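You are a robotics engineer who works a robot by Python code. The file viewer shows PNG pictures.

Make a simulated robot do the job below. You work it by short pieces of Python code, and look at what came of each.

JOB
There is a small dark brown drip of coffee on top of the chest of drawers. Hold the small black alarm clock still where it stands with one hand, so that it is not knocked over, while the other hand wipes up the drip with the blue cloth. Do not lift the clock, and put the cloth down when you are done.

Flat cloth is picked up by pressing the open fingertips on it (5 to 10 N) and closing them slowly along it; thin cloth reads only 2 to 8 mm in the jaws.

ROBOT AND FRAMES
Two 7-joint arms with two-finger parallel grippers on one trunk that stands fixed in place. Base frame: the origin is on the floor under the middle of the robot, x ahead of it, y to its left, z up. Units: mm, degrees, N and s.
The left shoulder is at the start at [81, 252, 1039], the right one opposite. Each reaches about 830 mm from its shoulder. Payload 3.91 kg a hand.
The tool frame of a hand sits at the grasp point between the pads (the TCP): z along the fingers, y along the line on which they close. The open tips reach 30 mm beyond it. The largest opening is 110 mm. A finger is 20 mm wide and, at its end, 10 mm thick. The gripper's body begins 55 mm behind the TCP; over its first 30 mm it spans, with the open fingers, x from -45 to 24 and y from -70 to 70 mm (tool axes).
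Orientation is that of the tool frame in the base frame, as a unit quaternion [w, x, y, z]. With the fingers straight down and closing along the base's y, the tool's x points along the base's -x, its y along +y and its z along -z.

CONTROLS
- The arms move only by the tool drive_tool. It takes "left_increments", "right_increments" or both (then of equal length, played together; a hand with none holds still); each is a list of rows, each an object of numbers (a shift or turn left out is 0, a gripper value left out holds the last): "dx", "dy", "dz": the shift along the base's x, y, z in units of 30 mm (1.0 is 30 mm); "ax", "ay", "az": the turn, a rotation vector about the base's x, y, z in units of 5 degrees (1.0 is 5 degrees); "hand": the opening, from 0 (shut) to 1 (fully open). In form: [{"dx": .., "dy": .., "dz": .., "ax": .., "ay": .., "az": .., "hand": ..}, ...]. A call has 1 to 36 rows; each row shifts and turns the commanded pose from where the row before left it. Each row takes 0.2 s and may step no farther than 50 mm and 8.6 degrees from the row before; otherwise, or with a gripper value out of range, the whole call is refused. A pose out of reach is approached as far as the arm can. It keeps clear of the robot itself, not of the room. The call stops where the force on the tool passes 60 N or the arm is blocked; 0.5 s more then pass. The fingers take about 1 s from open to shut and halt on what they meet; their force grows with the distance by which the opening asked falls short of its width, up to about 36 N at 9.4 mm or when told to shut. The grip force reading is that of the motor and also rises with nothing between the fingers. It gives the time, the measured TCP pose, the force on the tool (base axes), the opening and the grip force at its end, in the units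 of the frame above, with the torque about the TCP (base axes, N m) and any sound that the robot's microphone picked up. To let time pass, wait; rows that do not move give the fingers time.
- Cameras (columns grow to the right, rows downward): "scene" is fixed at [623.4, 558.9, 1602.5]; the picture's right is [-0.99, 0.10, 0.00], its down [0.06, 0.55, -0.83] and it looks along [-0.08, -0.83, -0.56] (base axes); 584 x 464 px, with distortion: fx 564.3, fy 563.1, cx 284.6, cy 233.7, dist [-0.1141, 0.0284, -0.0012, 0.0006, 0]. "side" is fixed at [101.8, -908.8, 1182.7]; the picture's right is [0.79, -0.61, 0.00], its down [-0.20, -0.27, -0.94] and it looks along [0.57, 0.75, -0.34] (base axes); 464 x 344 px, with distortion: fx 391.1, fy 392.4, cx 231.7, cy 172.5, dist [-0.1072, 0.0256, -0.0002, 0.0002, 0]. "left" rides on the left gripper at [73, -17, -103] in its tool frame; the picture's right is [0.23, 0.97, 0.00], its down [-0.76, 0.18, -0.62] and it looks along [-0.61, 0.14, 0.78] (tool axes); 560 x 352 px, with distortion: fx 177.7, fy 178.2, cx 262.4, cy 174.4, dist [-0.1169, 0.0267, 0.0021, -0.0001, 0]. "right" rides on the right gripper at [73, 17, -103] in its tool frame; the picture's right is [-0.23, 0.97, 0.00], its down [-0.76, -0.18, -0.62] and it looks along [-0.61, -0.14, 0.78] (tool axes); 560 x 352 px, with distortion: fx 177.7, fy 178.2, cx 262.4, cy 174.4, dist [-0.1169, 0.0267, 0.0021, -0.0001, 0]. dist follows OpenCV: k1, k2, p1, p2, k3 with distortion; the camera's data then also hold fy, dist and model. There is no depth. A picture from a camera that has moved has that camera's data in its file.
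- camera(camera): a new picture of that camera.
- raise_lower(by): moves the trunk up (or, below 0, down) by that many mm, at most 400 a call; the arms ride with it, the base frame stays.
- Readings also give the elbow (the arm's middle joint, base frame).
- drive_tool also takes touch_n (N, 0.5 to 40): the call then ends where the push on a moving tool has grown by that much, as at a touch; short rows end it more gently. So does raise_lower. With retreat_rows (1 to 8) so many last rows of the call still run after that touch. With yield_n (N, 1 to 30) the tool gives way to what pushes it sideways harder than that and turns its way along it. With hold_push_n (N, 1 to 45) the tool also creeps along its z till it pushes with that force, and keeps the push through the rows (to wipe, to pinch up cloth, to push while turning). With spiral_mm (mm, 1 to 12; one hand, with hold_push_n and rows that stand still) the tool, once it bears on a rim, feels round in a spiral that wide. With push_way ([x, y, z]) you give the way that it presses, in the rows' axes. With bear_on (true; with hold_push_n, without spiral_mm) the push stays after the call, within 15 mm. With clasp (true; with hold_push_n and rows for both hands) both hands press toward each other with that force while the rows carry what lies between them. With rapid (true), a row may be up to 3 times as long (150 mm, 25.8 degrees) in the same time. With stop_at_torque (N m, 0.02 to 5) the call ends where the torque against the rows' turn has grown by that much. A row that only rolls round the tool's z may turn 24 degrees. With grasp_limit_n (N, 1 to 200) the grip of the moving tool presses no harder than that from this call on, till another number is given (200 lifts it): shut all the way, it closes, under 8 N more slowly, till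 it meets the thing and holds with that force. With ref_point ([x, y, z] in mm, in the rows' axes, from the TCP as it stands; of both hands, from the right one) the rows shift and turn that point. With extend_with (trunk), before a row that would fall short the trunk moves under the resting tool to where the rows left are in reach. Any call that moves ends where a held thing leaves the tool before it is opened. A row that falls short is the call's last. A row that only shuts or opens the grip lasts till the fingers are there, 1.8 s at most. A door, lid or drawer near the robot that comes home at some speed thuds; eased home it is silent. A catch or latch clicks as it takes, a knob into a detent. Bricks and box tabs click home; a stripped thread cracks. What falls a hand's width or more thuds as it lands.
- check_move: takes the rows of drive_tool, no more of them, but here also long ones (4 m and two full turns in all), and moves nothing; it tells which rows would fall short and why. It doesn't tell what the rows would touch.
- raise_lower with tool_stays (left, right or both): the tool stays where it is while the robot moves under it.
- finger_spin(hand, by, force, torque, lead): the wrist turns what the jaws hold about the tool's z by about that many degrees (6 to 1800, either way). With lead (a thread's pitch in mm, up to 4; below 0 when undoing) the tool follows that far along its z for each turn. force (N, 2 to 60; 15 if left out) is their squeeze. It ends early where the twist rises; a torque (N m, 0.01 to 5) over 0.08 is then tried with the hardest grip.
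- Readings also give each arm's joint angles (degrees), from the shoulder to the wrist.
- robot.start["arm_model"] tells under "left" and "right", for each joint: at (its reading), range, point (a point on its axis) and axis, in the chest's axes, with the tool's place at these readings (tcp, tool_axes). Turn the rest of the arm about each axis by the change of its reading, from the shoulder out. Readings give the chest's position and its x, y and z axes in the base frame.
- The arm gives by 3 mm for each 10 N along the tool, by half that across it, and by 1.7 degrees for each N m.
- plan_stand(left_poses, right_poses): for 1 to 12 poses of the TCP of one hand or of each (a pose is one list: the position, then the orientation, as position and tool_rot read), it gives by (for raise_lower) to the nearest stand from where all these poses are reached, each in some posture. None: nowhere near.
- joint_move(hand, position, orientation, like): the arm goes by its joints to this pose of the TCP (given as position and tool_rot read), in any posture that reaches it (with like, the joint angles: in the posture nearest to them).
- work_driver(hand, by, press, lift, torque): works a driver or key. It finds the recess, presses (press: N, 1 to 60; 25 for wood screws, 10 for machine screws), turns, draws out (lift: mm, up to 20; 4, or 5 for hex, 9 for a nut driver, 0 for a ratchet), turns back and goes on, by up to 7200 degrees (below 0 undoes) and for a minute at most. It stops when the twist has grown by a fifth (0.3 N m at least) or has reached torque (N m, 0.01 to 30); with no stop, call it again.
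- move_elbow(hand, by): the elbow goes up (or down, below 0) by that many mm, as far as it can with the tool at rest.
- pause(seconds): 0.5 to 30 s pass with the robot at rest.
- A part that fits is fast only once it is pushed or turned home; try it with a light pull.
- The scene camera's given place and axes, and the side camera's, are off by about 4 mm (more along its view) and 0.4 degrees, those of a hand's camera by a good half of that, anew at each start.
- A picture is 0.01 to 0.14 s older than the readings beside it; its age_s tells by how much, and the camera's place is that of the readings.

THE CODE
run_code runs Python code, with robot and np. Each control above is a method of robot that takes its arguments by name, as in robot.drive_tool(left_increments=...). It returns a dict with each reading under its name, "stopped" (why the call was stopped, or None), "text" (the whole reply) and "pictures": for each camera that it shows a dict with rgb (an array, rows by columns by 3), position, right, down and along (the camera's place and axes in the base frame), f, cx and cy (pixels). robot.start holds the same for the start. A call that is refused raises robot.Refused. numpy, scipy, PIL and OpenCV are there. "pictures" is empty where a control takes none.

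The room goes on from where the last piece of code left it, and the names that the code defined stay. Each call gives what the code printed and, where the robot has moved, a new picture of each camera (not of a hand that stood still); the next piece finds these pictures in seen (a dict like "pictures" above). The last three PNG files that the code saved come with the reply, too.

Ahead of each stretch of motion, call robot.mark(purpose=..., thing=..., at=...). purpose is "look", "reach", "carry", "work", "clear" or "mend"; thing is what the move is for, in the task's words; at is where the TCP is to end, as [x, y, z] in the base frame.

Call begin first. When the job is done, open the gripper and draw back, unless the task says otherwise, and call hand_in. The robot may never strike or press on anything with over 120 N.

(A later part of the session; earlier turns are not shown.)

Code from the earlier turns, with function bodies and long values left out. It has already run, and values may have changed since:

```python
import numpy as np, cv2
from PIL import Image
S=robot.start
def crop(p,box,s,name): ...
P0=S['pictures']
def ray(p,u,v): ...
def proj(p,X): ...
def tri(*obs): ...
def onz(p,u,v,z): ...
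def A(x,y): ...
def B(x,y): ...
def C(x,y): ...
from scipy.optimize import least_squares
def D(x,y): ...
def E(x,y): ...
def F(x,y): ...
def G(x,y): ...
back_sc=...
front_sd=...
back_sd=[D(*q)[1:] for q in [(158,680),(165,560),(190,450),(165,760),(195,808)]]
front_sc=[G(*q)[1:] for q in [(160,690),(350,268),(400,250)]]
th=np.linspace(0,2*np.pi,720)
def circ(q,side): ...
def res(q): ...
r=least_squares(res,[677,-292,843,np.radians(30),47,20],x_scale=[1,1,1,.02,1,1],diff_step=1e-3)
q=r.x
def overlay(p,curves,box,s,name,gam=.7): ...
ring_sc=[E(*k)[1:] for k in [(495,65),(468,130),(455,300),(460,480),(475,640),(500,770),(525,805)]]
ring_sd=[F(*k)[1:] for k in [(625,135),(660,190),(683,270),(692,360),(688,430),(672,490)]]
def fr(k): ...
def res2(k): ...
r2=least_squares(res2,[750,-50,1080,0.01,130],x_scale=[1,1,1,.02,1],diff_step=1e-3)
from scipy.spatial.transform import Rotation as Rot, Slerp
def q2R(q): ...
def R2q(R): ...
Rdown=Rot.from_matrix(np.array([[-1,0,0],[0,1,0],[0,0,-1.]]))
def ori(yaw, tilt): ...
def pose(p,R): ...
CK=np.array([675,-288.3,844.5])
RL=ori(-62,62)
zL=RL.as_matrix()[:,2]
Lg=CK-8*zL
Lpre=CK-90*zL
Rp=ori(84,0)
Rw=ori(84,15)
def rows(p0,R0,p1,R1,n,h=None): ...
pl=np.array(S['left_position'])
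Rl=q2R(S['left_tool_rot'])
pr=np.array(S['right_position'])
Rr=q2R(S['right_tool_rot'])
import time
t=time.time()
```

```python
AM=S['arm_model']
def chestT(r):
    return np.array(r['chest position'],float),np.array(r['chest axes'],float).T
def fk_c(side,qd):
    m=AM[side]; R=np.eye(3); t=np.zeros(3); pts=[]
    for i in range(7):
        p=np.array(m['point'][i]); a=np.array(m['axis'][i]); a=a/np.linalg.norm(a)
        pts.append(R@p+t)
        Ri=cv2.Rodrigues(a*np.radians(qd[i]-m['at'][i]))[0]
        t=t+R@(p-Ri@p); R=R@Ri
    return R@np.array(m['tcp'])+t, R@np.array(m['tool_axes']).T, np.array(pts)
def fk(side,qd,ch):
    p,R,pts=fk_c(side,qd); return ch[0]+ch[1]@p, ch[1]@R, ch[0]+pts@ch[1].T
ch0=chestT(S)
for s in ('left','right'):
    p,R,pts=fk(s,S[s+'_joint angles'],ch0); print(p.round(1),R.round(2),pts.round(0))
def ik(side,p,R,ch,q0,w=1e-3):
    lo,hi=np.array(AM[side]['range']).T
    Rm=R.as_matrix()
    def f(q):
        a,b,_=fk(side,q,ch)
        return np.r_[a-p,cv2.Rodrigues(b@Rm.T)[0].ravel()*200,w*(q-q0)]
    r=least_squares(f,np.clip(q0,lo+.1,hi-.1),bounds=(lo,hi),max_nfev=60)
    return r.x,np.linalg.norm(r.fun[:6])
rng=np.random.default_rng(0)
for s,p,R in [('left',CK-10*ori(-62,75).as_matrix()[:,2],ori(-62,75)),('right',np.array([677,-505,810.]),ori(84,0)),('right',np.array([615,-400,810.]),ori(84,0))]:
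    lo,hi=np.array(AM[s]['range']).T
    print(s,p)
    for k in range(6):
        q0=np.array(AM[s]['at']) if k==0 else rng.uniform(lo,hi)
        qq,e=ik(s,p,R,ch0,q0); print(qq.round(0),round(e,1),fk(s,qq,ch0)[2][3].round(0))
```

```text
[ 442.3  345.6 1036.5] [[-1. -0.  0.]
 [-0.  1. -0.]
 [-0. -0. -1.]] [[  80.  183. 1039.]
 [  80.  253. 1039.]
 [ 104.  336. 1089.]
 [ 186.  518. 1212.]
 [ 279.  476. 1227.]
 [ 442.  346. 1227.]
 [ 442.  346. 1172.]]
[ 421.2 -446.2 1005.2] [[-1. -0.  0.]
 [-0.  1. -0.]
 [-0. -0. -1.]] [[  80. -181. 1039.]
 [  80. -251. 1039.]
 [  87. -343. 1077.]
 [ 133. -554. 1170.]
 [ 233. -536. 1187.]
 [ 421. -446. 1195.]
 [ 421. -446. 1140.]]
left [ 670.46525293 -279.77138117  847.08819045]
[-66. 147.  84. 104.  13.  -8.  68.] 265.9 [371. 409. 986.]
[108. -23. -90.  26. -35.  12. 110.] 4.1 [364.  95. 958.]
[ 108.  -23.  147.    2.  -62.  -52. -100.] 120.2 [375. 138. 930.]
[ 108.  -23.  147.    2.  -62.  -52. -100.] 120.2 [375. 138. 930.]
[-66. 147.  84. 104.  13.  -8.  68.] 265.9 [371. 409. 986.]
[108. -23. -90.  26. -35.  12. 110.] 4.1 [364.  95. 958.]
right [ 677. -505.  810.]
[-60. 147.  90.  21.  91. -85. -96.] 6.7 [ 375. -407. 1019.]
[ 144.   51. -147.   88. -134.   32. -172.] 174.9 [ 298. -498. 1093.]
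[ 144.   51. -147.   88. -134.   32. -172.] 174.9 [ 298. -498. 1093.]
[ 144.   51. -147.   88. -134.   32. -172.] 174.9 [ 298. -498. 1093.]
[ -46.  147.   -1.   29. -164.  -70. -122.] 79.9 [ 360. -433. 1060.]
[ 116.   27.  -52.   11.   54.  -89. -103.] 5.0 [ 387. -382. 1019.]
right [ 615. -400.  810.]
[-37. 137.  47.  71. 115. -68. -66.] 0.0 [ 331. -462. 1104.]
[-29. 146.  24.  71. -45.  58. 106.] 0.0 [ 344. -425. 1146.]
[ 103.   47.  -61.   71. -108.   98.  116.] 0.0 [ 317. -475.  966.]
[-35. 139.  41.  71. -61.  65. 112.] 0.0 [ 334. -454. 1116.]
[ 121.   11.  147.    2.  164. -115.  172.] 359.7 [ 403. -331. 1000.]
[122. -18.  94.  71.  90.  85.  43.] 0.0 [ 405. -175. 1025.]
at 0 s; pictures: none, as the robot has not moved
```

```python
for z in (450,550,650,750,810,900,1000):
    lo,hi=450,900;b=None
    while hi-lo>4:
        m=(lo+hi)/2
        r_=robot.plan_stand(right_poses=[pose([m,-300,z],ori(0,0))])['by']
        if r_ is None: hi=m
        else: lo=m;b=r_
    print(z,round(lo),b)
flip=Rot.from_euler('z',180,degrees=True)
for yaw in (-68,-62,-56):
  for back in (8,15,22):
    o=[]
    for tilt in (62,68,72,75,80,85,90):
        R=ori(yaw,tilt)*flip; z=R.as_matrix()[:,2]
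        o.append(robot.plan_stand(left_poses=[pose(CK-back*z,R)])['by'])
    print('L',yaw,back,o)
```

```text
450 752 -300.0
550 763 -300.0
650 756 -300.0
750 728 -200.0
810 714 -200.0
900 689 -100.0
1000 668 0.0
L -68 8 [None, None, None, None, -300.0, -300.0, -300.0]
L -68 15 [None, None, None, -300.0, -300.0, -300.0, -300.0]
L -68 22 [None, None, -300.0, -300.0, -200.0, -300.0, -300.0]
L -62 8 [None, None, None, None, -300.0, -300.0, -300.0]
L -62 15 [None, None, -300.0, -300.0, -200.0, -300.0, -300.0]
L -62 22 [None, -300.0, -200.0, -200.0, -200.0, -300.0, -300.0]
L -56 8 [None, None, None, None, -300.0, -200.0, -300.0]
L -56 15 [None, None, -300.0, -300.0, -300.0, -200.0, -300.0]
L -56 22 [None, None, -300.0, -200.0, -200.0, -200.0, -300.0]
at 0 s; pictures: scene, side
```

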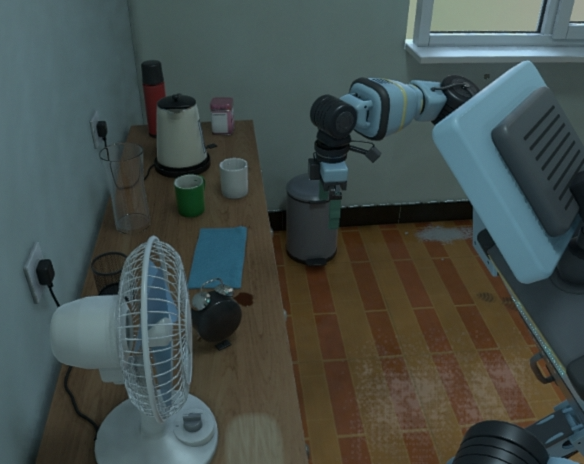

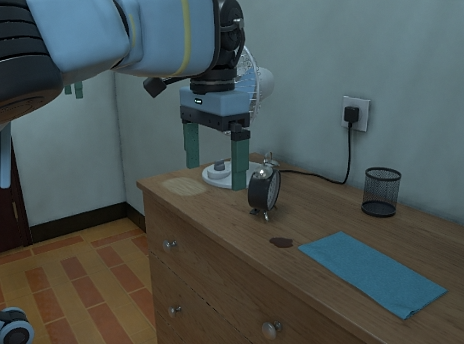

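```python
robot.mark(purpose='reach',thing='small black alarm clock',at=[668,-276,848])
r=robot.raise_lower(by=-200,tool_stays='both');print(r['text'])
```

```text
time_s: 3.7
left_position: [441.8, 345.0, 1037.7]
left_tool_rot: [0.001, 0.0, 1.0, 0.0]
left_wrist_force: [0.2, 0.1, -0.1]
left_moment: [0.0, 0.0, -0.01]
left_finger_gap: 110.1
left_grasp_force: 0.0
left_joint angles: [33.1, 135.9, 47.9, 85.3, 137.8, -115.2, 31.6]
left_elbow: [203.7, 469.7, 1076.1]
right_position: [420.7, -446.1, 1006.8]
right_tool_rot: [0.001, 0.0, 1.0, 0.0]
right_wrist_force: [0.1, -0.3, 0.9]
right_moment: [-0.01, 0.02, 0.02]
right_finger_gap: 110.0
right_grasp_force: 0.1
right_joint angles: [44.9, 127.6, 30.3, 87.4, 130.8, -115.3, 17.4]
right_elbow: [153.2, -507.2, 1047.0]
trunk travel left (down, up): [-100.0, 414.0]
chest position: [117.6, -1.2, 845.6]
chest axes: [[0.7094, 0.0, -0.7048], [0.0, 1.0, 0.0], [0.7048, 0.0, 0.7094]]
at 4 s; pictures: scene, side
```

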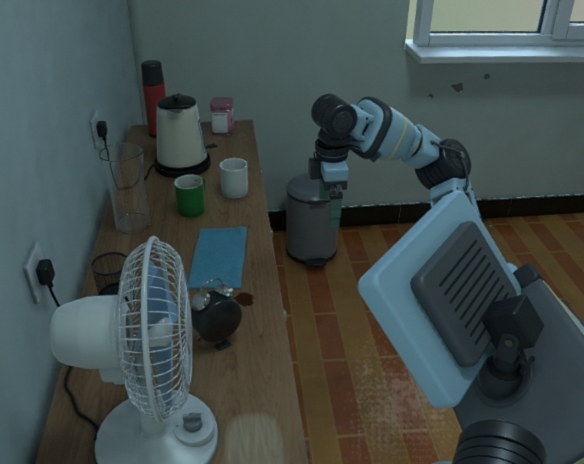

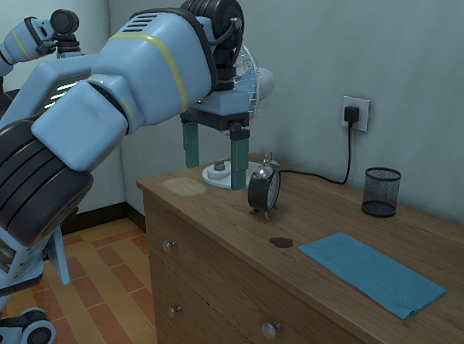

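```python
cur=r; ch=chestT(cur)
lo,hi=np.array(AM['left']['range']).T
for fl in (1,0):
  for tilt in (68,74):
    R=ori(-62,tilt)*(flip if fl else Rot.identity()); z=R.as_matrix()[:,2]
    print('flip',fl,'tilt',tilt)
    for q0 in ([135,-15,-90,50,-35,20,-70 if fl else 110],[135,-15,-90,50,145,-20,110 if fl else -70],[135,-15,-50,50,-60,20,-70 if fl else 110],[145,-15,-120,50,0,20,-70 if fl else 110]):
        qq,e=ik('left',CK-12*z,R,ch,np.array(q0,float),w=.02); P=fk('left',qq,ch)[2]
        print(qq.round(0),round(e,1),P[3].round(0),P[5].round(0))
pl=np.array(cur['left_position']);Rl=q2R(cur['left_tool_rot'])
for fl in (1,0):
    R=ori(-62,72)*(flip if fl else Rot.identity()); z=R.as_matrix()[:,2]
    print(robot.check_move(left_increments=rows(pl,Rl,[500,-80,930],R,24)+rows(np.array([500,-80,930]),R,CK-100*z,R,6)+rows(CK-100*z,R,CK-12*z,R,4))['text'])
```

```text
flip 1 tilt 68
[ 165.  -18. -125.   55.  -13.    9.  -28.] 0.0 [408. 123. 970.] [ 587. -123.  920.]
[ 164.  -18. -124.   55.  164.  -10.  154.] 0.0 [408. 124. 969.] [ 587. -123.  920.]
[ 137.  -14.  -75.   55. -106.   36.   10.] 0.0 [448. 144. 853.] [ 587. -123.  920.]
[ 167.  -20. -130.   55.   13.    9.  -48.] 0.0 [399. 115. 979.] [ 587. -123.  920.]
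flip 1 tilt 74
[ 162.  -16. -121.   59.   -7.    1.  -40.] 0.0 [419. 137. 959.] [ 584. -117.  900.]
[ 161.  -15. -121.   59.  164.   -1.  149.] 0.0 [419. 138. 959.] [ 584. -117.  900.]
[ 126.  -15.  -61.   59. -122.   38.    8.] 0.0 [445. 140. 799.] [ 584. -117.  900.]
[ 162.  -16. -122.   59.   12.    1.  -58.] 0.0 [418. 136. 961.] [ 584. -117.  900.]
flip 0 tilt 68
[ 165.  -18. -125.   55.  -13.    9.  152.] 0.0 [408. 123. 970.] [ 587. -123.  920.]
[ 164.  -18. -124.   55.  164.   -9.  -26.] 0.0 [408. 124. 969.] [ 587. -123.  920.]
[ 161.  -16. -118.   55.  -40.   11.  172.] 0.0 [417. 132. 958.] [ 587. -123.  920.]
[ 167.  -20. -130.   55.   13.    9.  132.] 0.0 [399. 115. 979.] [ 587. -123.  920.]
flip 0 tilt 74
[ 162.  -16. -121.   59.   -7.    1.  140.] 0.0 [419. 137. 959.] [ 584. -117.  900.]
[ 161.  -15. -121.   59.  164.   -1.  -31.] 0.0 [419. 138. 959.] [ 584. -117.  900.]
[ 161.  -15. -120.   59.  -21.    1.  154.] 0.0 [420. 138. 958.] [ 584. -117.  900.]
[ 162.  -16. -122.   59.   12.    1.  122.] 0.0 [418. 136. 961.] [ 584. -117.  900.]
left hand would fall short: row 22, 23, 24, 25, 26, 27, 28, 29, 30, 31, 32, 33, 34 (row 22: joint 2, 7 at its end (1 is at the shoulder); short by 13.0 mm and 4.0 degrees; no clear posture reaches the last pose from here; it does with the tool turned by [-27.0, -14.0, 0.0] degrees about the base axes; with extend_with the robot looks for a place from which the rows are in reach)
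left hand would fall short: row 17, 19, 20, 21, 22, 23, 24, 26, 27, 28, 29, 30, 31, 32, 33, 34 (row 17: the arm would meet the robot's body; short by 11.0 mm and 2.0 degrees; no clear posture reaches the last pose from here; it does with the tool turned by [-8.0, -8.0, 10.0] degrees about the base axes; with extend_with the robot looks for a place from which the rows are in reach)
at 4 s; pictures: scene, side
```

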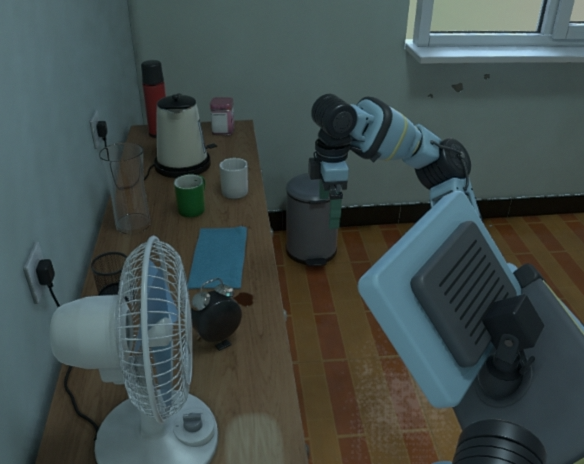

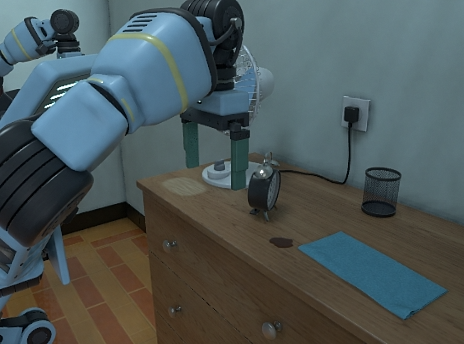

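```python
for fl in (1,0):
 for yaw in (-70,-62,-54):
  for back in (8,14,20,26):
    o=[]
    for tilt in (62,68,72,76,80,85,90):
        R=ori(yaw,tilt)*(flip if fl else Rot.identity()); z=R.as_matrix()[:,2]
        o.append(robot.plan_stand(left_poses=[pose(CK-back*z,R)])['by'])
    print('L',fl,yaw,back,o)
```

```text
L 1 -70 8 [None, None, None, None, -100.0, -100.0, -100.0]
L 1 -70 14 [None, None, None, -100.0, -100.0, -100.0, -100.0]
L 1 -70 20 [None, None, -100.0, 0.0, 0.0, -100.0, -100.0]
L 1 -70 26 [None, -100.0, 0.0, 0.0, 0.0, -100.0, -100.0]
L 1 -62 8 [None, None, None, -100.0, -100.0, -100.0, -100.0]
L 1 -62 14 [None, None, None, -100.0, 0.0, -100.0, -100.0]
L 1 -62 20 [None, None, -100.0, 0.0, 0.0, -100.0, -100.0]
L 1 -62 26 [None, 0.0, 0.0, 0.0, 0.0, -100.0, -100.0]
L 1 -54 8 [None, None, None, None, -100.0, -100.0, -100.0]
L 1 -54 14 [None, None, None, -100.0, -100.0, 0.0, -100.0]
L 1 -54 20 [None, None, -100.0, -100.0, 0.0, 0.0, -100.0]
L 1 -54 26 [None, -100.0, 0.0, 0.0, 0.0, 0.0, -100.0]
L 0 -70 8 [None, None, None, None, -100.0, 0.0, -100.0]
L 0 -70 14 [None, None, None, -100.0, 0.0, -100.0, -100.0]
L 0 -70 20 [None, None, None, 0.0, 0.0, -100.0, -100.0]
L 0 -70 26 [None, None, 0.0, 0.0, 0.0, -100.0, -100.0]
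L 0 -62 8 [None, None, None, None, 0.0, -100.0, -100.0]
L 0 -62 14 [None, None, 100.0, 0.0, 0.0, -100.0, -100.0]
L 0 -62 20 [None, 100.0, 0.0, 0.0, 0.0, -100.0, -100.0]
L 0 -62 26 [None, 100.0, 0.0, 0.0, 0.0, -100.0, -100.0]
L 0 -54 8 [None, None, None, None, 100.0, 0.0, 0.0]
L 0 -54 14 [None, None, None, 100.0, 0.0, 0.0, 0.0]
L 0 -54 20 [None, None, 100.0, 0.0, 0.0, 0.0, -100.0]
L 0 -54 26 [None, 100.0, 100.0, 0.0, 0.0, 0.0, -100.0]
at 4 s; pictures: scene, side
```

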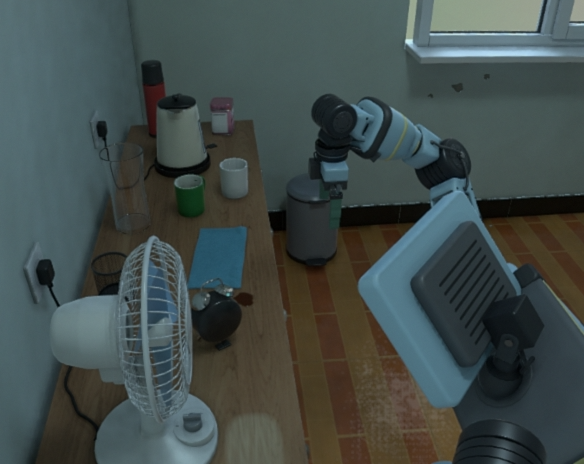

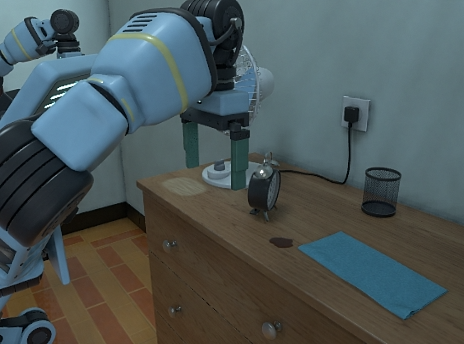

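```python
import re
def chk(side,p,R):
    p0=np.array(cur[side+'_position']);R0=q2R(cur[side+'_tool_rot'])
    t=robot.check_move(**{side+'_increments':rows(p0,R0,p,R,1)})['text']
    return t
t0=time.time()
for fl in (1,0):
  for back in (0,10,20):
    for tilt in (68,75,82):
        R=ori(-62,tilt)*(flip if fl else Rot.identity()); z=R.as_matrix()[:,2]
        t=chk('left',CK-back*z,R)
        print(fl,back,tilt,t[t.find('degrees;')+8:t.find('; with extend')])
print(time.time()-t0)
```

```text
1 0 68  no clear posture reaches the last pose from here; it does with the tool turned by [-26.0, -14.0, 0.0] degrees about the base axes
1 0 75  no clear posture reaches the last pose from here
1 0 82  no clear posture reaches the last pose from here; it does with the tool turned by [-13.0, -7.0, 0.0] degrees about the base axes
1 10 68  no clear posture reaches the last pose from here; it does with the tool turned by [-26.0, -14.0, 0.0] degrees about the base axes
1 10 75  the last pose is in reach with the trunk moved by -100.0 mm
1 10 82  the last pose is in reach with the trunk moved by -50.0 mm
1 20 68  no clear posture reaches the last pose from here; it does with the tool turned by [-13.0, -7.0, 0.0] degrees about the base axes
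1 20 75  another posture of the arm reaches the last pose
1 20 82  another posture of the arm reaches the last pose
0 0 68  no clear posture reaches the last pose from here; it does with the tool turned by [-26.0, -14.0, 0.0] degrees about the base axes
0 0 75  no clear posture reaches the last pose from here; it does with the tool turned by [-13.0, -7.0, 0.0] degrees about the base axes
0 0 82  no clear posture reaches the last pose from here; it does with the tool turned by [-13.0, -7.0, 0.0] degrees about the base axes
0 10 68  no clear posture reaches the last pose from here; it does with the tool turned by [-13.0, -7.0, 0.0] degrees about the base axes
0 10 75  no clear posture reaches the last pose from here; it does with the tool turned by [-8.0, -7.0, 10.0] degrees about the base axes
0 10 82  another posture of the arm reaches the last pose
0 20 68  the last pose is in reach with the trunk moved by 100.0 mm
0 20 75  another posture of the arm reaches the last pose
0 20 82  another posture of the arm reaches the last pose
4.70115327835083
at 4 s; pictures: scene, side
```

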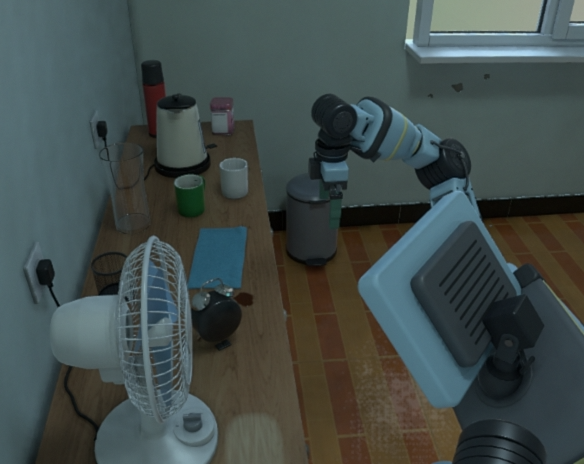

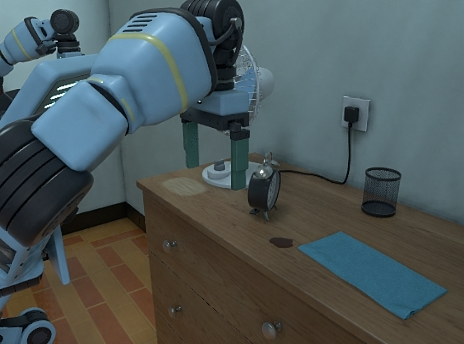

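```python
qs=np.array(cur['left_joint angles'])
for fl in (1,0):
  R=ori(-62,80)*(flip if fl else Rot.identity()); z=R.as_matrix()[:,2]
  for W in ([480,-60,930],[520,-110,910],[440,0,940]):
    W=np.array(W,float)
    for q0 in ([140,10,-90,110,-100,40,0 if fl else 170],[140,10,-90,110,80,-40,170 if fl else 0],[140,10,-90,110,130,-40,120 if fl else -60]):
        qq,e=ik('left',W,R,ch,np.array(q0,float),w=.02); P=fk('left',qq,ch)[2]
        path=np.array([fk('left',qs+(qq-qs)*s,ch)[0] for s in np.linspace(0,1,21)])
        d=(W-pl)/np.linalg.norm(W-pl); dev=np.linalg.norm((path-pl)-np.outer((path-pl)@d,d),axis=1).max()
        print(fl,W,qq.round(0),round(e,1),P[3].round(0),'dev',round(dev),'maxx',path[:,0].max().round(),'minz',path[:,2].min().round(), path[10].round())
  for q0 in ([137,-14,-85,55,-100,36,10 if fl else 170],[137,-14,-85,55,80,-36,-170 if fl else 10]):
    qq,e=ik('left',CK-16*z,R,ch,np.array(q0,float),w=.02); P=fk('left',qq,ch)[2];print('final',qq.round(0),e,P[3].round())
```

```text
1 [480. -60. 930.] [ 131.   27.  -59.  130. -129.   55.   50.] 0.0 [441. 378. 827.] dev 181 maxx 610.0 minz 930.0 [ 603.  548. 1062.]
1 [480. -60. 930.] [ 170.   35. -109.  128.  164.   21.  133.] 43.8 [374. 417. 990.] dev 133 maxx 570.0 minz 917.0 [547. 346. 951.]
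1 [480. -60. 930.] [ 170.   35. -109.  128.  164.   21.  133.] 43.8 [374. 417. 990.] dev 133 maxx 570.0 minz 917.0 [547. 346. 951.]
1 [ 520. -110.  910.] [ 127.   18.  -62.  119. -135.   52.   45.] 0.0 [455. 330. 804.] dev 241 maxx 658.0 minz 910.0 [ 632.  586. 1012.]
1 [ 520. -110.  910.] [ 170.   23. -112.  118.  164.   22.  137.] 30.9 [ 397.  356. 1005.] dev 163 maxx 611.0 minz 901.0 [579. 351. 941.]
1 [ 520. -110.  910.] [ 170.   23. -112.  118.  164.   22.  137.] 30.9 [ 397.  356. 1005.] dev 163 maxx 611.0 minz 901.0 [579. 351. 941.]
1 [440.   0. 940.] [ 135.   40.  -56.  140. -121.   53.   54.] 0.0 [404. 444. 850.] dev 128 maxx 565.0 minz 940.0 [ 565.  517. 1108.]
1 [440.   0. 940.] [ 170.   51. -102.  131.  126.   -6.  172.] 60.6 [324. 492. 960.] dev 150 maxx 550.0 minz 921.0 [520. 400. 921.]
1 [440.   0. 940.] [ 170.   49. -107.  139.  164.   18.  130.] 53.5 [334. 482. 963.] dev 109 maxx 527.0 minz 924.0 [512. 343. 951.]
final [ 131.  -10.  -75.   63. -123.   24.   22.] 0.01726396175784554 [455. 166. 820.]
final [ 131.  -10.  -75.   63.   57.  -24. -158.] 0.017251429674075846 [455. 166. 820.]
0 [480. -60. 930.] [170.  34. -99. 130.  34. -29.  91.] 0.1 [374. 411. 997.] dev 249 maxx 645.0 minz 869.0 [578. 483. 869.]
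0 [480. -60. 930.] [131.  27. -59. 130.  51. -55.  50.] 0.0 [441. 378. 827.] dev 268 maxx 618.0 minz 815.0 [544. 465. 825.]
0 [480. -60. 930.] [120.  19. -47. 130.  51. -66.  40.] 0.0 [448. 337. 767.] dev 286 maxx 611.0 minz 786.0 [535. 460. 800.]
0 [ 520. -110.  910.] [ 170.   23. -105.  119.   21.  -26.  104.] 0.1 [ 396.  355. 1008.] dev 301 maxx 697.0 minz 839.0 [615. 497. 839.]
0 [ 520. -110.  910.] [127.  18. -62. 119.  45. -52.  46.] 0.0 [455. 330. 804.] dev 318 maxx 662.0 minz 774.0 [568. 479. 789.]
0 [ 520. -110.  910.] [116.  11. -50. 119.  45. -63.  34.] 0.0 [452. 290. 744.] dev 336 maxx 652.0 minz 743.0 [558. 474. 763.]
0 [440.   0. 940.] [ 170.   51. -102.  131.  -54.    6.  172.] 60.6 [324. 492. 960.] dev 187 maxx 627.0 minz 938.0 [574. 610. 988.]
0 [440.   0. 940.] [135.  40. -56. 140.  59. -53.  54.] 0.0 [404. 444. 850.] dev 214 maxx 569.0 minz 858.0 [516. 451. 865.]
0 [440.   0. 940.] [124.  31. -43. 140.  60. -65.  46.] 0.0 [425. 407. 796.] dev 229 maxx 563.0 minz 834.0 [509. 445. 844.]
final [ 160.  -14. -121.   63.  -41.   -8.  172.] 0.050246911401471195 [425. 147. 955.]
final [131. -10. -75.  63.  57. -24.  22.] 0.017300496881100174 [455. 166. 820.]
at 4 s; pictures: none, as the robot has not moved
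```

```python
def ike(side,p,R,ch,q0,ez):
    lo,hi=np.array(AM[side]['range']).T; Rm=R.as_matrix()
    def f(q):
        a,b,P=fk(side,q,ch)
        return np.r_[a-p,cv2.Rodrigues(b@Rm.T)[0].ravel()*200,.1*(P[3][2]-ez)]
    r=least_squares(f,np.clip(q0,lo+.1,hi-.1),bounds=(lo,hi),max_nfev=80)
    return r.x,np.linalg.norm(r.fun[:6])
RL=ori(-62,80)*flip; zL=RL.as_matrix()[:,2]
W=np.array([480,-60,930.])
for q0 in ([131,27,-59,130,51,-55,-130],[131,27,-59,130,-129,55,50]):
  for ez in (860,900):
    qq=np.array(q0,float)
    for i,p in enumerate([W,CK-100*zL,CK-60*zL,CK-16*zL]):
        qq,e=ike('left',p,RL,ch,qq,ez);print(ez,p.round(),qq.round(),round(e,1),fk('left',qq,ch)[2][3].round())
        if i==0:
            path=np.array([fk('left',qs+(qq-qs)*s,ch)[0] for s in np.linspace(0,1,11)]);print(path.round().astype(int).tolist())
```

```text
860 [480. -60. 930.] [ 138.   30.  -66.  130.   50.  -50. -124.] 0.0 [433. 393. 860.]
[[442, 343, 1038], [441, 425, 1012], [446, 486, 969], [466, 517, 916], [502, 511, 867], [549, 468, 835], [594, 390, 830], [620, 285, 849], [613, 165, 885], [565, 44, 918], [480, -60, 930]]
860 [ 629. -201.  862.] [ 139.    7.  -85.   88.   44.  -25. -129.] 0.0 [465. 261. 860.]
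860 [ 647. -236.  855.] [ 139.    0.  -86.   77.   48.  -21. -133.] 0.0 [463. 221. 860.]
860 [ 668. -274.  847.] [ 140.   -8.  -88.   63.   58.  -17. -144.] 0.0 [455. 173. 860.]
900 [480. -60. 930.] [ 147.   33.  -75.  130.   48.  -43. -116.] 0.0 [420. 406. 900.]
[[442, 343, 1038], [442, 427, 1014], [447, 490, 973], [467, 522, 922], [506, 517, 875], [555, 472, 847], [601, 391, 846], [626, 283, 869], [616, 161, 904], [564, 41, 931], [480, -60, 930]]
900 [ 629. -201.  862.] [ 147.    7.  -94.   88.   37.  -20. -113.] 0.0 [459. 261. 900.]
900 [ 647. -236.  855.] [ 147.   -0.  -97.   77.   39.  -15. -114.] 0.0 [457. 220. 900.]
900 [ 668. -274.  847.] [ 148.   -9. -101.   63.   48.   -9. -119.] 0.0 [449. 169. 900.]
860 [480. -60. 930.] [ 138.   30.  -66.  130. -130.   50.   56.] 0.0 [433. 393. 860.]
[[442, 343, 1038], [488, 468, 1030], [515, 581, 1032], [537, 645, 1039], [568, 638, 1052], [598, 556, 1068], [608, 415, 1075], [585, 251, 1059], [541, 105, 1014], [503, 3, 960], [480, -60, 930]]
860 [ 629. -201.  862.] [ 139.    7.  -85.   88. -136.   25.   51.] 0.0 [465. 261. 860.]
860 [ 647. -236.  855.] [ 139.    0.  -86.   77. -132.   21.   47.] 0.0 [463. 221. 860.]
860 [ 668. -274.  847.] [ 140.   -8.  -88.   63. -122.   17.   36.] 0.0 [455. 173. 860.]
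900 [480. -60. 930.] [ 147.   33.  -75.  130. -132.   43.   64.] 0.0 [420. 406. 900.]
[[442, 343, 1038], [484, 472, 1032], [506, 588, 1034], [527, 654, 1040], [558, 648, 1053], [593, 565, 1073], [607, 421, 1086], [584, 252, 1073], [539, 102, 1027], [501, 0, 968], [480, -60, 930]]
900 [ 629. -201.  862.] [ 147.    7.  -94.   88. -143.   19.   67.] 0.0 [459. 261. 900.]
900 [ 647. -236.  855.] [ 147.   -0.  -97.   77. -141.   15.   66.] 0.0 [457. 220. 900.]
900 [ 668. -274.  847.] [ 148.   -9. -101.   63. -132.    9.   61.] 0.0 [449. 169. 900.]
at 4 s; pictures: none, as the robot has not moved
```

```python
robot.mark(purpose='reach',thing='small black alarm clock',at=[668,-274,847])
try:
    r=robot.joint_move(hand='left',position=[float(v) for v in W],orientation=R2q(RL),like=[143,31,-70,130,49,-46,-120]);print(r['text']);cur=r
except robot.Refused as e: print('refused',e)
```

```text
refused it found no way there; nothing moved
at 4 s; pictures: scene, side
```

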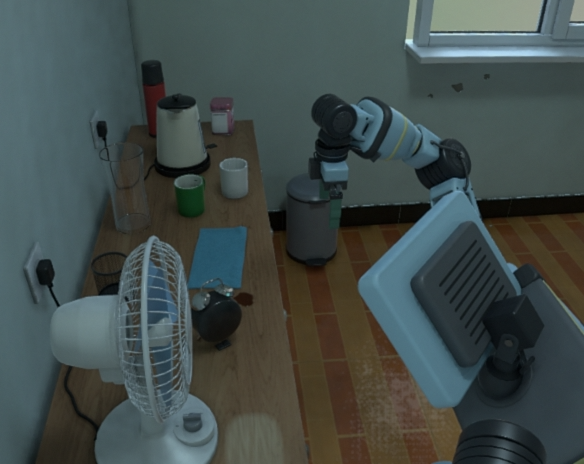

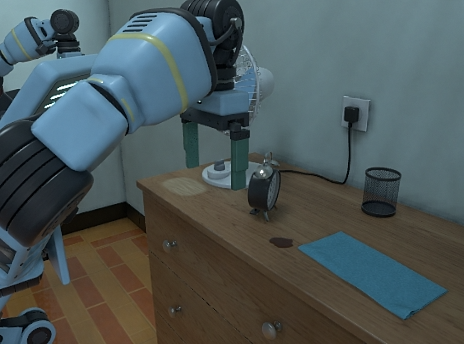

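```python
def path_rows(P,Rs,hands=None):
    out=[]
    for i in range(1,len(P)):
        out+=rows(np.array(P[i-1],float),Rs[i-1],P[i],Rs[i],1,None if hands is None else hands[i])
    return out
def rowmax(rw): return max(30*np.linalg.norm([d.get('dx',0),d.get('dy',0),d.get('dz',0)]) for d in rw),max(5*np.linalg.norm([d.get('ax',0),d.get('ay',0),d.get('az',0)]) for d in rw)
def bez(pts,s):
    pts=[np.array(p,float) for p in pts]
    while len(pts)>1: pts=[a+(b-a)*s for a,b in zip(pts[:-1],pts[1:])]
    return pts[0]
def Lpath(ctrl,n=34,fy=1,ft=1):
    ss=np.linspace(0,1,n+1)
    P=[bez(ctrl,s) for s in ss]
    Rs=[ori(-62*s**fy,80*s**ft)*Rot.from_euler('z',180*s,degrees=True) for s in ss]
    Rs[0]=Rl
    return P,Rs
def sim(side,P,Rs,q0):
    qq=np.array(q0,float);o=[]
    for p,R in zip(P,Rs):
        qq,e=ik(side,p,R,ch,qq,w=.02);o.append((qq.copy(),e,fk(side,qq,ch)[2]))
    return o
for ctrl in ([pl,[480,150,960],[520,-100,915]],[pl,[560,250,950],[520,-100,915]]):
  for fy,ft in ((1,1),(1.5,.7)):
    P,Rs=Lpath(ctrl,34,fy,ft); rw=path_rows(P,Rs); print(rowmax(rw))
    tail=rows(P[-1],RL,CK-100*zL,RL,1)+rows(CK-100*zL,RL,CK-16*zL,RL,1)
    print(robot.check_move(left_increments=rw+tail)['text'])
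    for qq,e,pt in sim('left',P,Rs,qs)[::6]: print('   ',qq.round(),round(e,1),pt[3].round())
```

```text
(np.float64(15.084839216935658), np.float64(7.49383406598314))
left hand would fall short: row 31, 32, 33, 34, 35, 36 (row 31: joint 2 at its end (1 is at the shoulder); short by 12.0 mm and 5.0 degrees; another posture of the arm reaches the last pose; with extend_with the robot looks for a place from which the rows are in reach)
    [  34.  136.   47.   85.  138. -115.   31.] 0.0 [ 200.  466. 1078.]
    [ 33. 134.  54. 100. 135. -97.   1.] 0.0 [ 199.  472. 1073.]
    [ 28. 133.  62. 111. 127. -79. -28.] 0.0 [ 215.  475. 1065.]
    [ 20. 134.  70. 120. 115. -61. -54.] 0.0 [ 247.  469. 1057.]
    [  9. 139.  75. 126.  93. -44. -73.] 0.0 [ 296.  448. 1045.]
    [ -9. 146.  84. 125.  59. -36. -88.] 0.0 [ 372.  411. 1000.]
(np.float64(15.084839216935658), np.float64(8.705872519780746))
left hand would fall short: row 28, 29, 30, 31, 32, 33, 34, 35, 36 (row 28: the arm would meet the robot's body; short by 12.0 mm and 6.0 degrees; another posture of the arm reaches the last pose; with extend_with the robot looks for a place from which the rows are in reach)
    [  34.  136.   47.   85.  138. -115.   31.] 0.0 [ 200.  466. 1078.]
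    [ 36. 131.  56. 106. 127. -92.  11.] 0.0 [ 186.  487. 1061.]
    [ 30. 131.  64. 119. 116. -75. -12.] 0.0 [ 204.  486. 1058.]
    [ 21. 134.  70. 127. 100. -60. -34.] 0.0 [ 240.  472. 1058.]
    [ 12. 140.  73. 131.  77. -45. -53.] 0.0 [ 289.  442. 1055.]
    [ -9. 147.  83. 127.  50. -39. -78.] 0.0 [ 372.  407. 1003.]
(np.float64(20.59564639245325), np.float64(7.49383406598314))
left hand would fall short: row 32, 33, 34, 35, 36 (row 32: joint 2 at its end (1 is at the shoulder); short by 10.0 mm and 3.0 degrees; another posture of the arm reaches the last pose; with extend_with the robot looks for a place from which the rows are in reach)
    [  34.  136.   47.   85.  138. -115.   31.] 0.0 [ 200.  466. 1078.]
    [ 31. 133.  52.  96. 131. -98.  -4.] 0.0 [ 207.  478. 1064.]
    [ 25. 129.  60. 106. 124. -81. -35.] 0.0 [ 224.  491. 1044.]
    [ 17. 129.  67. 116. 114. -62. -64.] 0.0 [ 250.  493. 1029.]
    [  8. 133.  71. 123.  97. -42. -86.] 0.0 [ 288.  474. 1025.]
    [ -7. 143.  79. 124.  61. -30. -92.] 0.0 [ 359.  426. 1003.]
(np.float64(20.59564639245325), np.float64(8.705872519780746))
left hand would fall short: row 32, 33, 34, 35, 36 (row 32: joint 2 at its end (1 is at the shoulder); short by 12.0 mm and 3.0 degrees; another posture of the arm reaches the last pose; with extend_with the robot looks for a place from which the rows are in reach)
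    [  34.  136.   47.   85.  138. -115.   31.] 0.0 [ 200.  466. 1078.]
    [ 33. 129.  55. 103. 124. -93.   6.] 0.0 [ 195.  496. 1050.]
    [ 27. 126.  61. 115. 113. -75. -20.] 0.0 [ 211.  505. 1034.]
    [ 20. 127.  65. 124.  99. -58. -45.] 0.0 [ 239.  499. 1028.]
    [  8. 133.  71. 128.  79. -43. -65.] 0.0 [ 288.  474. 1025.]
    [-10. 143.  82. 126.  52. -36. -84.] 0.0 [367. 426. 991.]
at 4 s; pictures: scene, side
```

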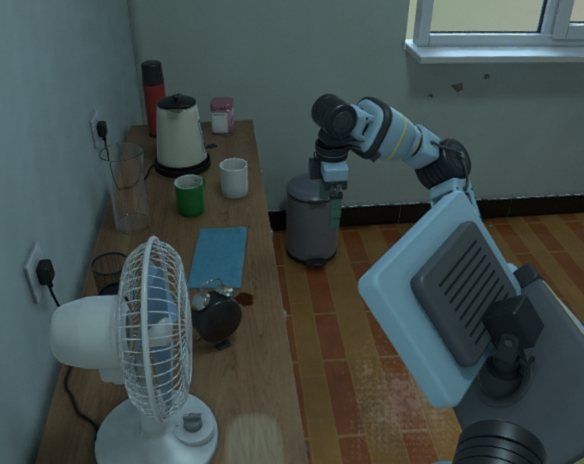

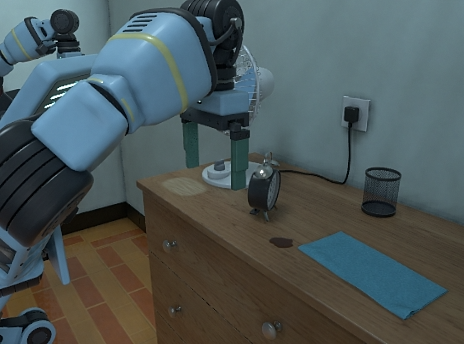

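```python
def segdev(path,a,b):
    d=b-a; t=np.clip((path-a)@d/(d@d),0,1); return np.linalg.norm(path-a-np.outer(t,d),axis=1).max()
out=[]
for W_ in ([480,-60,930],[480,-60,880],[450,-20,880],[450,-20,850],[470,40,870],[500,100,880],[540,100,880],[500,200,880],[550,200,880],[550,300,880]):
  W_=np.array(W_,float)
  for yaw,tilt in ((-62,80),(-45,80),(-45,60),(-30,70),(-62,60)):
    R=ori(yaw,tilt)*flip
    for q0 in ([138,30,-66,130,50,-50,-124],[138,30,-66,130,-130,50,56]):
      for ez in (820,900):
        qq,e=ike('left',W_,R,ch,np.array(q0,float),ez)
        if e>1: continue
        path=np.array([fk('left',qs+(qq-qs)*s,ch)[0] for s in np.linspace(0,1,15)])
        out.append((round(segdev(path,pl,W_)),round(W_[2]-path[:,2].min()),round(path[:,0].max()),W_.tolist(),yaw,tilt,ez,qq.round().astype(int).tolist()))
out.sort()
for o in out[:30]:print(o)
```

```text
(150, 6, 551, [550.0, 300.0, 880.0], -30, 70, 820, [94, 83, -23, 131, 81, -46, -156])
(175, 15, 514, [500.0, 200.0, 880.0], -45, 60, 820, [120, 70, -40, 136, 90, -63, -155])
(186, 15, 538, [500.0, 200.0, 880.0], -45, 80, 820, [108, 81, -42, 143, 72, -31, -147])
(193, 12, 545, [500.0, 100.0, 880.0], -62, 60, 900, [154, 60, -82, 130, 99, -43, -163])
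(199, 10, 519, [500.0, 200.0, 880.0], -45, 60, 900, [170, 76, -96, 136, 95, -46, -156])
(199, 23, 557, [550.0, 200.0, 880.0], -45, 60, 820, [123, 65, -47, 127, 88, -62, -161])
(199, 31, 540, [500.0, 100.0, 880.0], -62, 60, 820, [127, 53, -50, 130, 91, -61, -161])
(205, 17, 572, [540.0, 100.0, 880.0], -62, 60, 900, [153, 57, -84, 123, 102, -43, -170])
(208, 17, 553, [470.0, 40.0, 870.0], -62, 60, 900, [150, 50, -77, 135, 83, -48, -143])
(211, 25, 549, [500.0, 100.0, 880.0], -45, 60, 900, [152, 56, -76, 137, 76, -57, -131])
(213, 21, 574, [550.0, 200.0, 880.0], -45, 80, 820, [120, 75, -56, 134, 73, -30, -153])
(214, 17, 560, [550.0, 200.0, 880.0], -45, 60, 900, [166, 71, -96, 127, 96, -44, -161])
(214, 36, 569, [540.0, 100.0, 880.0], -62, 60, 820, [127, 51, -53, 123, 92, -60, -168])
(216, 32, 566, [500.0, 100.0, 880.0], -62, 80, 820, [126, 64, -62, 137, 78, -29, -156])
(219, 46, 541, [500.0, 100.0, 880.0], -45, 60, 820, [127, 48, -48, 137, 73, -74, -137])
(220, 44, 544, [470.0, 40.0, 870.0], -62, 60, 820, [128, 42, -53, 135, 79, -65, -146])
(221, 38, 566, [450.0, -20.0, 880.0], -62, 60, 900, [147, 36, -70, 134, 74, -57, -131])
(224, 33, 565, [550.0, 200.0, 880.0], -30, 70, 820, [123, 67, -51, 137, 61, -59, -133])
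(225, 35, 589, [540.0, 100.0, 880.0], -62, 80, 820, [127, 61, -65, 129, 84, -28, -166])
(226, 32, 577, [540.0, 100.0, 880.0], -45, 60, 900, [152, 54, -79, 130, 76, -53, -137])
(226, 36, 549, [470.0, 40.0, 870.0], -45, 60, 900, [148, 43, -71, 140, 66, -67, -117])
(227, 82, 594, [480.0, -60.0, 930.0], -62, 60, 900, [145, 25, -63, 120, 77, -65, -138])
(231, 20, 552, [550.0, 300.0, 880.0], -30, 70, 900, [170, 87, -102, 131, 82, -39, -155])
(231, 25, 598, [540.0, 100.0, 880.0], -62, 80, 900, [159, 62, -101, 129, 88, -12, -163])
(232, 21, 581, [500.0, 100.0, 880.0], -62, 80, 900, [162, 66, -102, 137, 72, -13, -144])
(233, 51, 572, [540.0, 100.0, 880.0], -45, 60, 820, [128, 47, -51, 130, 72, -70, -142])
(235, 0, 622, [550.0, 300.0, 880.0], -45, 80, 900, [59, 101, -5, 125, -30, 16, -47])
(235, 21, 542, [500.0, 200.0, 880.0], -45, 80, 900, [170, 84, -107, 143, 68, -23, -141])
(237, 25, 572, [450.0, -20.0, 850.0], -62, 60, 900, [148, 37, -77, 136, 68, -53, -127])
(240, 62, 559, [450.0, -20.0, 880.0], -45, 60, 900, [145, 27, -67, 137, 62, -79, -111])
at 4 s; pictures: none, as the robot has not moved
```

```python
W=np.array([495,110,885.]);RW=ori(-62,60)*flip
qq,e=ike('left',W,RW,ch,np.array([154,60,-82,130,99,-43,-163.]),870);print(qq.round(),e)
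pts=[fk('left',qs+(qq-qs)*s,ch) for s in np.linspace(0,1,11)]
path=np.array([p[0] for p in pts]);print(segdev(path,pl,W),path.round().astype(int).tolist())
try:
    r=robot.joint_move(hand='left',position=[float(v) for v in W],orientation=R2q(RW),like=[float(v) for v in qq]);print(r['text']);cur=r
except robot.Refused as e: print('refused',e)
```

```text
[ 143.   60.  -68.  131.   98.  -50. -164.] 1.460114571645547e-05
186.9376903269902 [[442, 343, 1038], [434, 401, 1022], [430, 447, 994], [435, 474, 958], [452, 477, 921], [478, 455, 891], [506, 409, 873], [528, 344, 868], [536, 267, 874], [525, 186, 882], [495, 110, 885]]
time_s: 9.0
left_position: [494.3, 110.5, 885.1]
left_tool_rot: [0.257, 0.741, -0.447, 0.429]
left_wrist_force: [0.4, 0.3, 0.1]
left_moment: [0.0, 0.01, 0.0]
left_finger_gap: 110.1
left_grasp_force: 0.0
left_joint angles: [141.9, 59.4, -65.0, 130.5, 98.1, -52.3, -163.2]
left_elbow: [323.2, 526.6, 862.4]
right_position: [421.2, -446.4, 1006.4]
right_tool_rot: [0.0, 0.001, 1.0, 0.0]
right_wrist_force: [1.0, 0.0, 0.4]
right_moment: [0.0, -0.01, 0.01]
right_finger_gap: 110.0
right_grasp_force: 0.0
right_joint angles: [45.4, 128.3, 30.2, 86.4, 131.3, -115.8, 16.9]
right_elbow: [157.9, -506.7, 1043.8]
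trunk travel left (down, up): [-100.0, 414.0]
chest position: [120.0, 1.3, 840.1]
chest axes: [[0.7057, 0.0, -0.7085], [0.0, 1.0, 0.0], [0.7085, 0.0, 0.7057]]
at 9 s; pictures: scene, left, side
```

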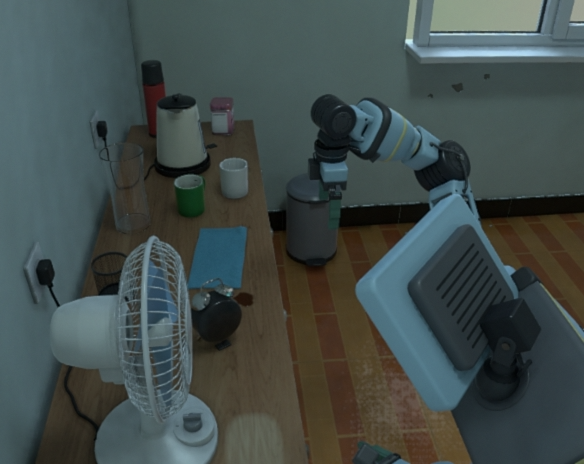

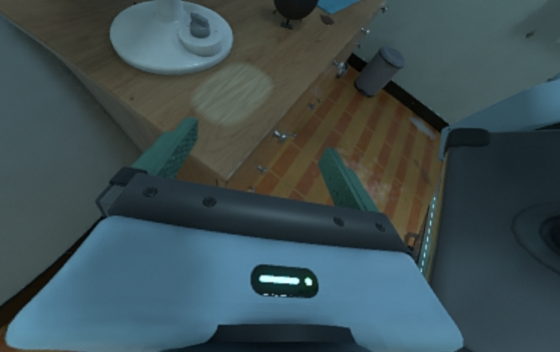

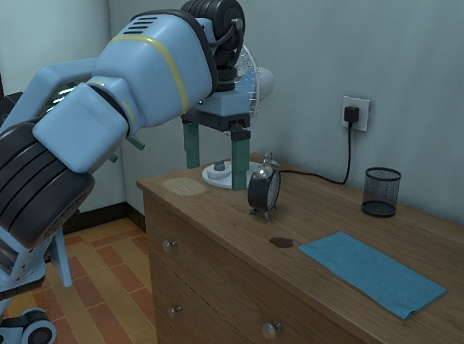

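```python
ch=chestT(cur)
def st(side): return np.array(cur[side+'_position'],float),q2R(cur[side+'_tool_rot'])
def ease(n):
    s=np.linspace(0,1,n+1); return 0.5*s+0.5*(1-np.cos(np.pi*s))/2
def curve(side,ctrl,R1,n,h=None,rf=1.0):
    p0,R0=st(side); ss=ease(n); sl=Slerp([0,1],Rot.concatenate([R0,R1]))
    P=[bez([p0]+list(ctrl),s) for s in ss]; Rs=[sl(min(1,s/rf)) for s in ss]
    return path_rows(P,Rs,None if h is None else [h]*(n+1)),P,Rs
Lpre=CK-88*zL
lw,P,Rs=curve('left',[CK-250*zL,Lpre],RL,16,rf=.9)
PIN=np.array([676,-512,830.]);Rp=ori(84,0)
rw,PR,RR=curve('right',[[660,-510,970],PIN],Rp,16,h=0.68)
print(rowmax(lw),rowmax(rw))
print(robot.check_move(left_increments=lw+rows(Lpre,RL,CK-14*zL,RL,4),right_increments=rw+rows(PIN,Rp,PIN-[0,0,22],Rp,1)+rows(PIN-[0,0,22],Rp,[640,-398,812],Rp,2)+rows(np.array([640,-398,812]),Rp,[585,-398,812],Rp,1))['text'])
for (qq,e,pt),p in list(zip(sim('left',P,Rs,cur['left_joint angles']),P))[::4]: print(p.round(),qq.round(),round(e,1),pt[3].round(),pt[5].round())
for (qq,e,pt),p in list(zip(sim('right',PR,RR,cur['right_joint angles']),PR))[::4]: print(p.round(),qq.round(),round(e,1),pt[3].round(),pt[5].round())
```

```text
(np.float64(28.39103583590585), np.float64(1.7742932908692874)) (np.float64(28.200177033648494), np.float64(6.731066671539315))
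every row is in reach
[494. 110. 885.] [ 142.   59.  -65.  131.   98.  -52. -163.] 0.0 [325. 526. 862.] [417. 256. 980.]
[520.  40. 885.] [ 148.   48.  -77.  126.   85.  -43. -151.] 0.0 [370. 482. 889.] [440. 192. 967.]
[562. -61. 880.] [ 147.   31.  -82.  115.   64.  -36. -137.] 0.0 [428. 398. 891.] [478.  98. 942.]
[ 605. -154.  870.] [ 140.   15.  -82.   99.   49.  -31. -131.] 0.0 [462. 309. 860.] [518.  10. 910.]
[ 634. -212.  860.] [ 140.    4.  -85.   85.   46.  -25. -131.] 0.0 [467. 249. 857.] [546. -47. 893.]
[ 421. -446. 1006.] [  47.  129.   28.   86.  132. -115.   16.] 0.0 [ 155. -499. 1049.] [ 421. -446. 1196.]
[ 507. -469.  988.] [  30.  134.   31.   70.  129. -110.  -10.] 0.0 [ 224. -477. 1054.] [ 507. -469. 1178.]
[ 604. -495.  944.] [   7.  142.   37.   46.  127. -107.  -48.] 0.0 [ 320. -443. 1027.] [ 604. -495. 1134.]
[ 661. -509.  881.] [  -9.  147.   41.   27.  127. -104.  -81.] 0.0 [ 382. -416.  977.] [ 661. -509. 1071.]
[ 676. -512.  830.] [-12. 145.  40.  32. 128. -98. -96.] 0.0 [ 386. -425.  959.] [ 676. -512. 1020.]
at 9 s; pictures: scene, side
```

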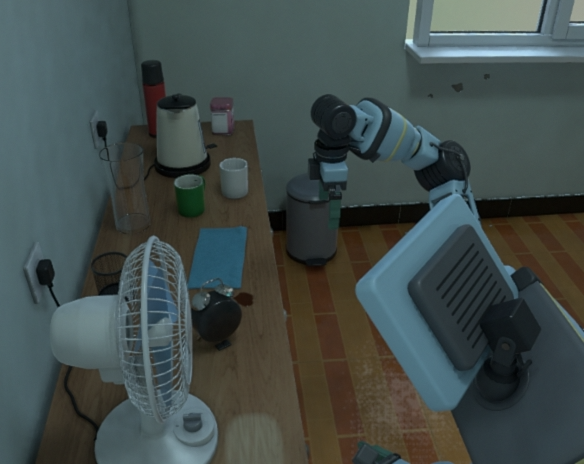

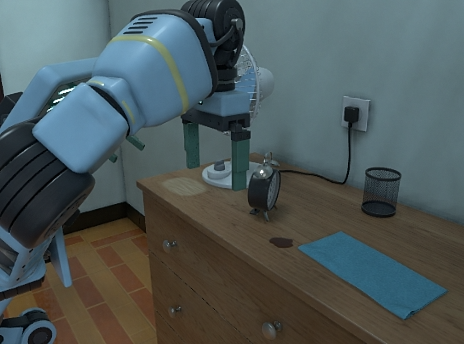

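```python
rw,PR,RR=curve('right',[[650,-505,930],PIN],Rp,16,h=0.68)
robot.mark(purpose='reach',thing='small black alarm clock (left hand) and blue cloth (right hand)',at=[float(v) for v in Lpre])
r=robot.drive_tool(left_increments=lw,right_increments=rw);print(r['text']);cur=r
```

```text
time_s: 12.7
left_position: [634.8, -212.7, 861.3]
left_tool_rot: [0.331, 0.656, -0.395, 0.551]
left_wrist_force: [0.2, -0.5, -0.2]
left_moment: [0.01, -0.01, -0.01]
left_finger_gap: 110.1
left_grasp_force: 0.0
left_joint angles: [131.8, 3.1, -75.1, 84.0, 48.3, -30.0, -143.8]
left_elbow: [466.5, 241.4, 821.2]
right_position: [676.4, -512.8, 828.0]
right_tool_rot: [-0.001, -0.671, 0.742, 0.0]
right_wrist_force: [-0.5, 0.5, -0.3]
right_moment: [-0.02, -0.02, -0.01]
right_finger_gap: 75.0
right_grasp_force: 0.1
right_joint angles: [-14.4, 144.5, 45.0, 31.1, 124.2, -98.7, -95.9]
right_elbow: [384.7, -428.5, 956.6]
left joints allow a turn about the tool's z of: [150.0, -130.0]
right joints allow a turn about the tool's z of: [270.0, -70.0]
trunk travel left (down, up): [-100.0, 414.0]
chest position: [117.5, 0.4, 843.8]
chest axes: [[0.7083, 0.0, -0.7059], [0.0, 1.0, 0.0], [0.7059, 0.0, 0.7083]]
at 13 s; pictures: scene, right, left, side
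```

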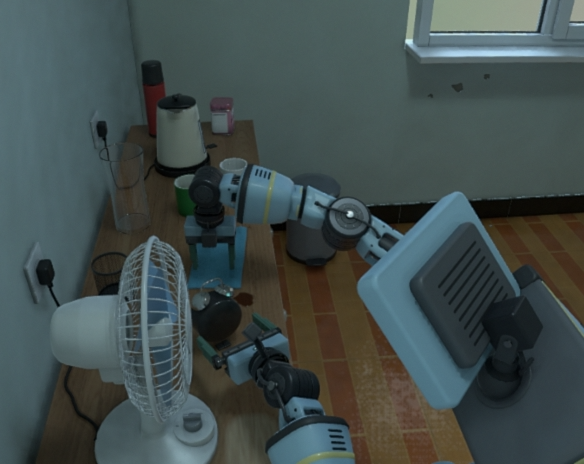

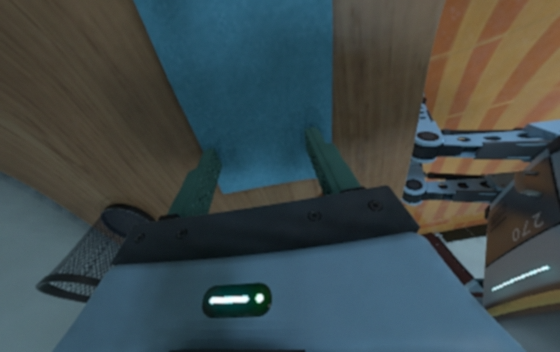

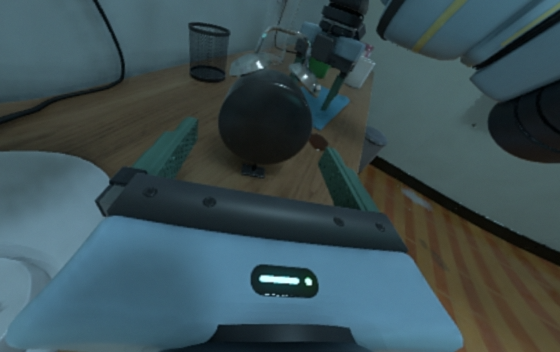

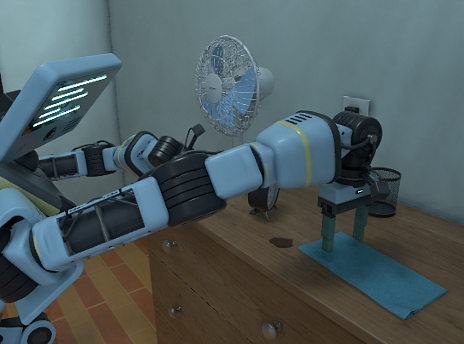

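```python
P1=dict(seen)
def fingers(side,gap):
    p,R=st(side);M=R.as_matrix();cs=[]
    for sg in (1,-1):
        cs.append(np.array([p+M@np.array(v) for v in [(10,sg*gap/2,-40),(10,sg*gap/2,30),(-10,sg*gap/2,30),(-10,sg*(gap/2+10),30),(10,sg*(gap/2+10),30),(10,sg*gap/2,30),(-10,sg*gap/2,30),(-10,sg*gap/2,-40)]]))
    return cs
overlay(P1['left'],[circ(q,1),circ(q,-1)]+fingers('left',110),(150,10,380,200),5,'a.png',.6)
overlay(P1['scene'],[circ(q,1),circ(q,-1)]+fingers('left',110)+fingers('right',75),(170,220,310,390),6,'b.png',.6)
overlay(P1['side'],fingers('right',75),(240,170,450,330),5,'c.png',.6)
```

```text
at 13 s; pictures: a.png, b.png, c.png
```

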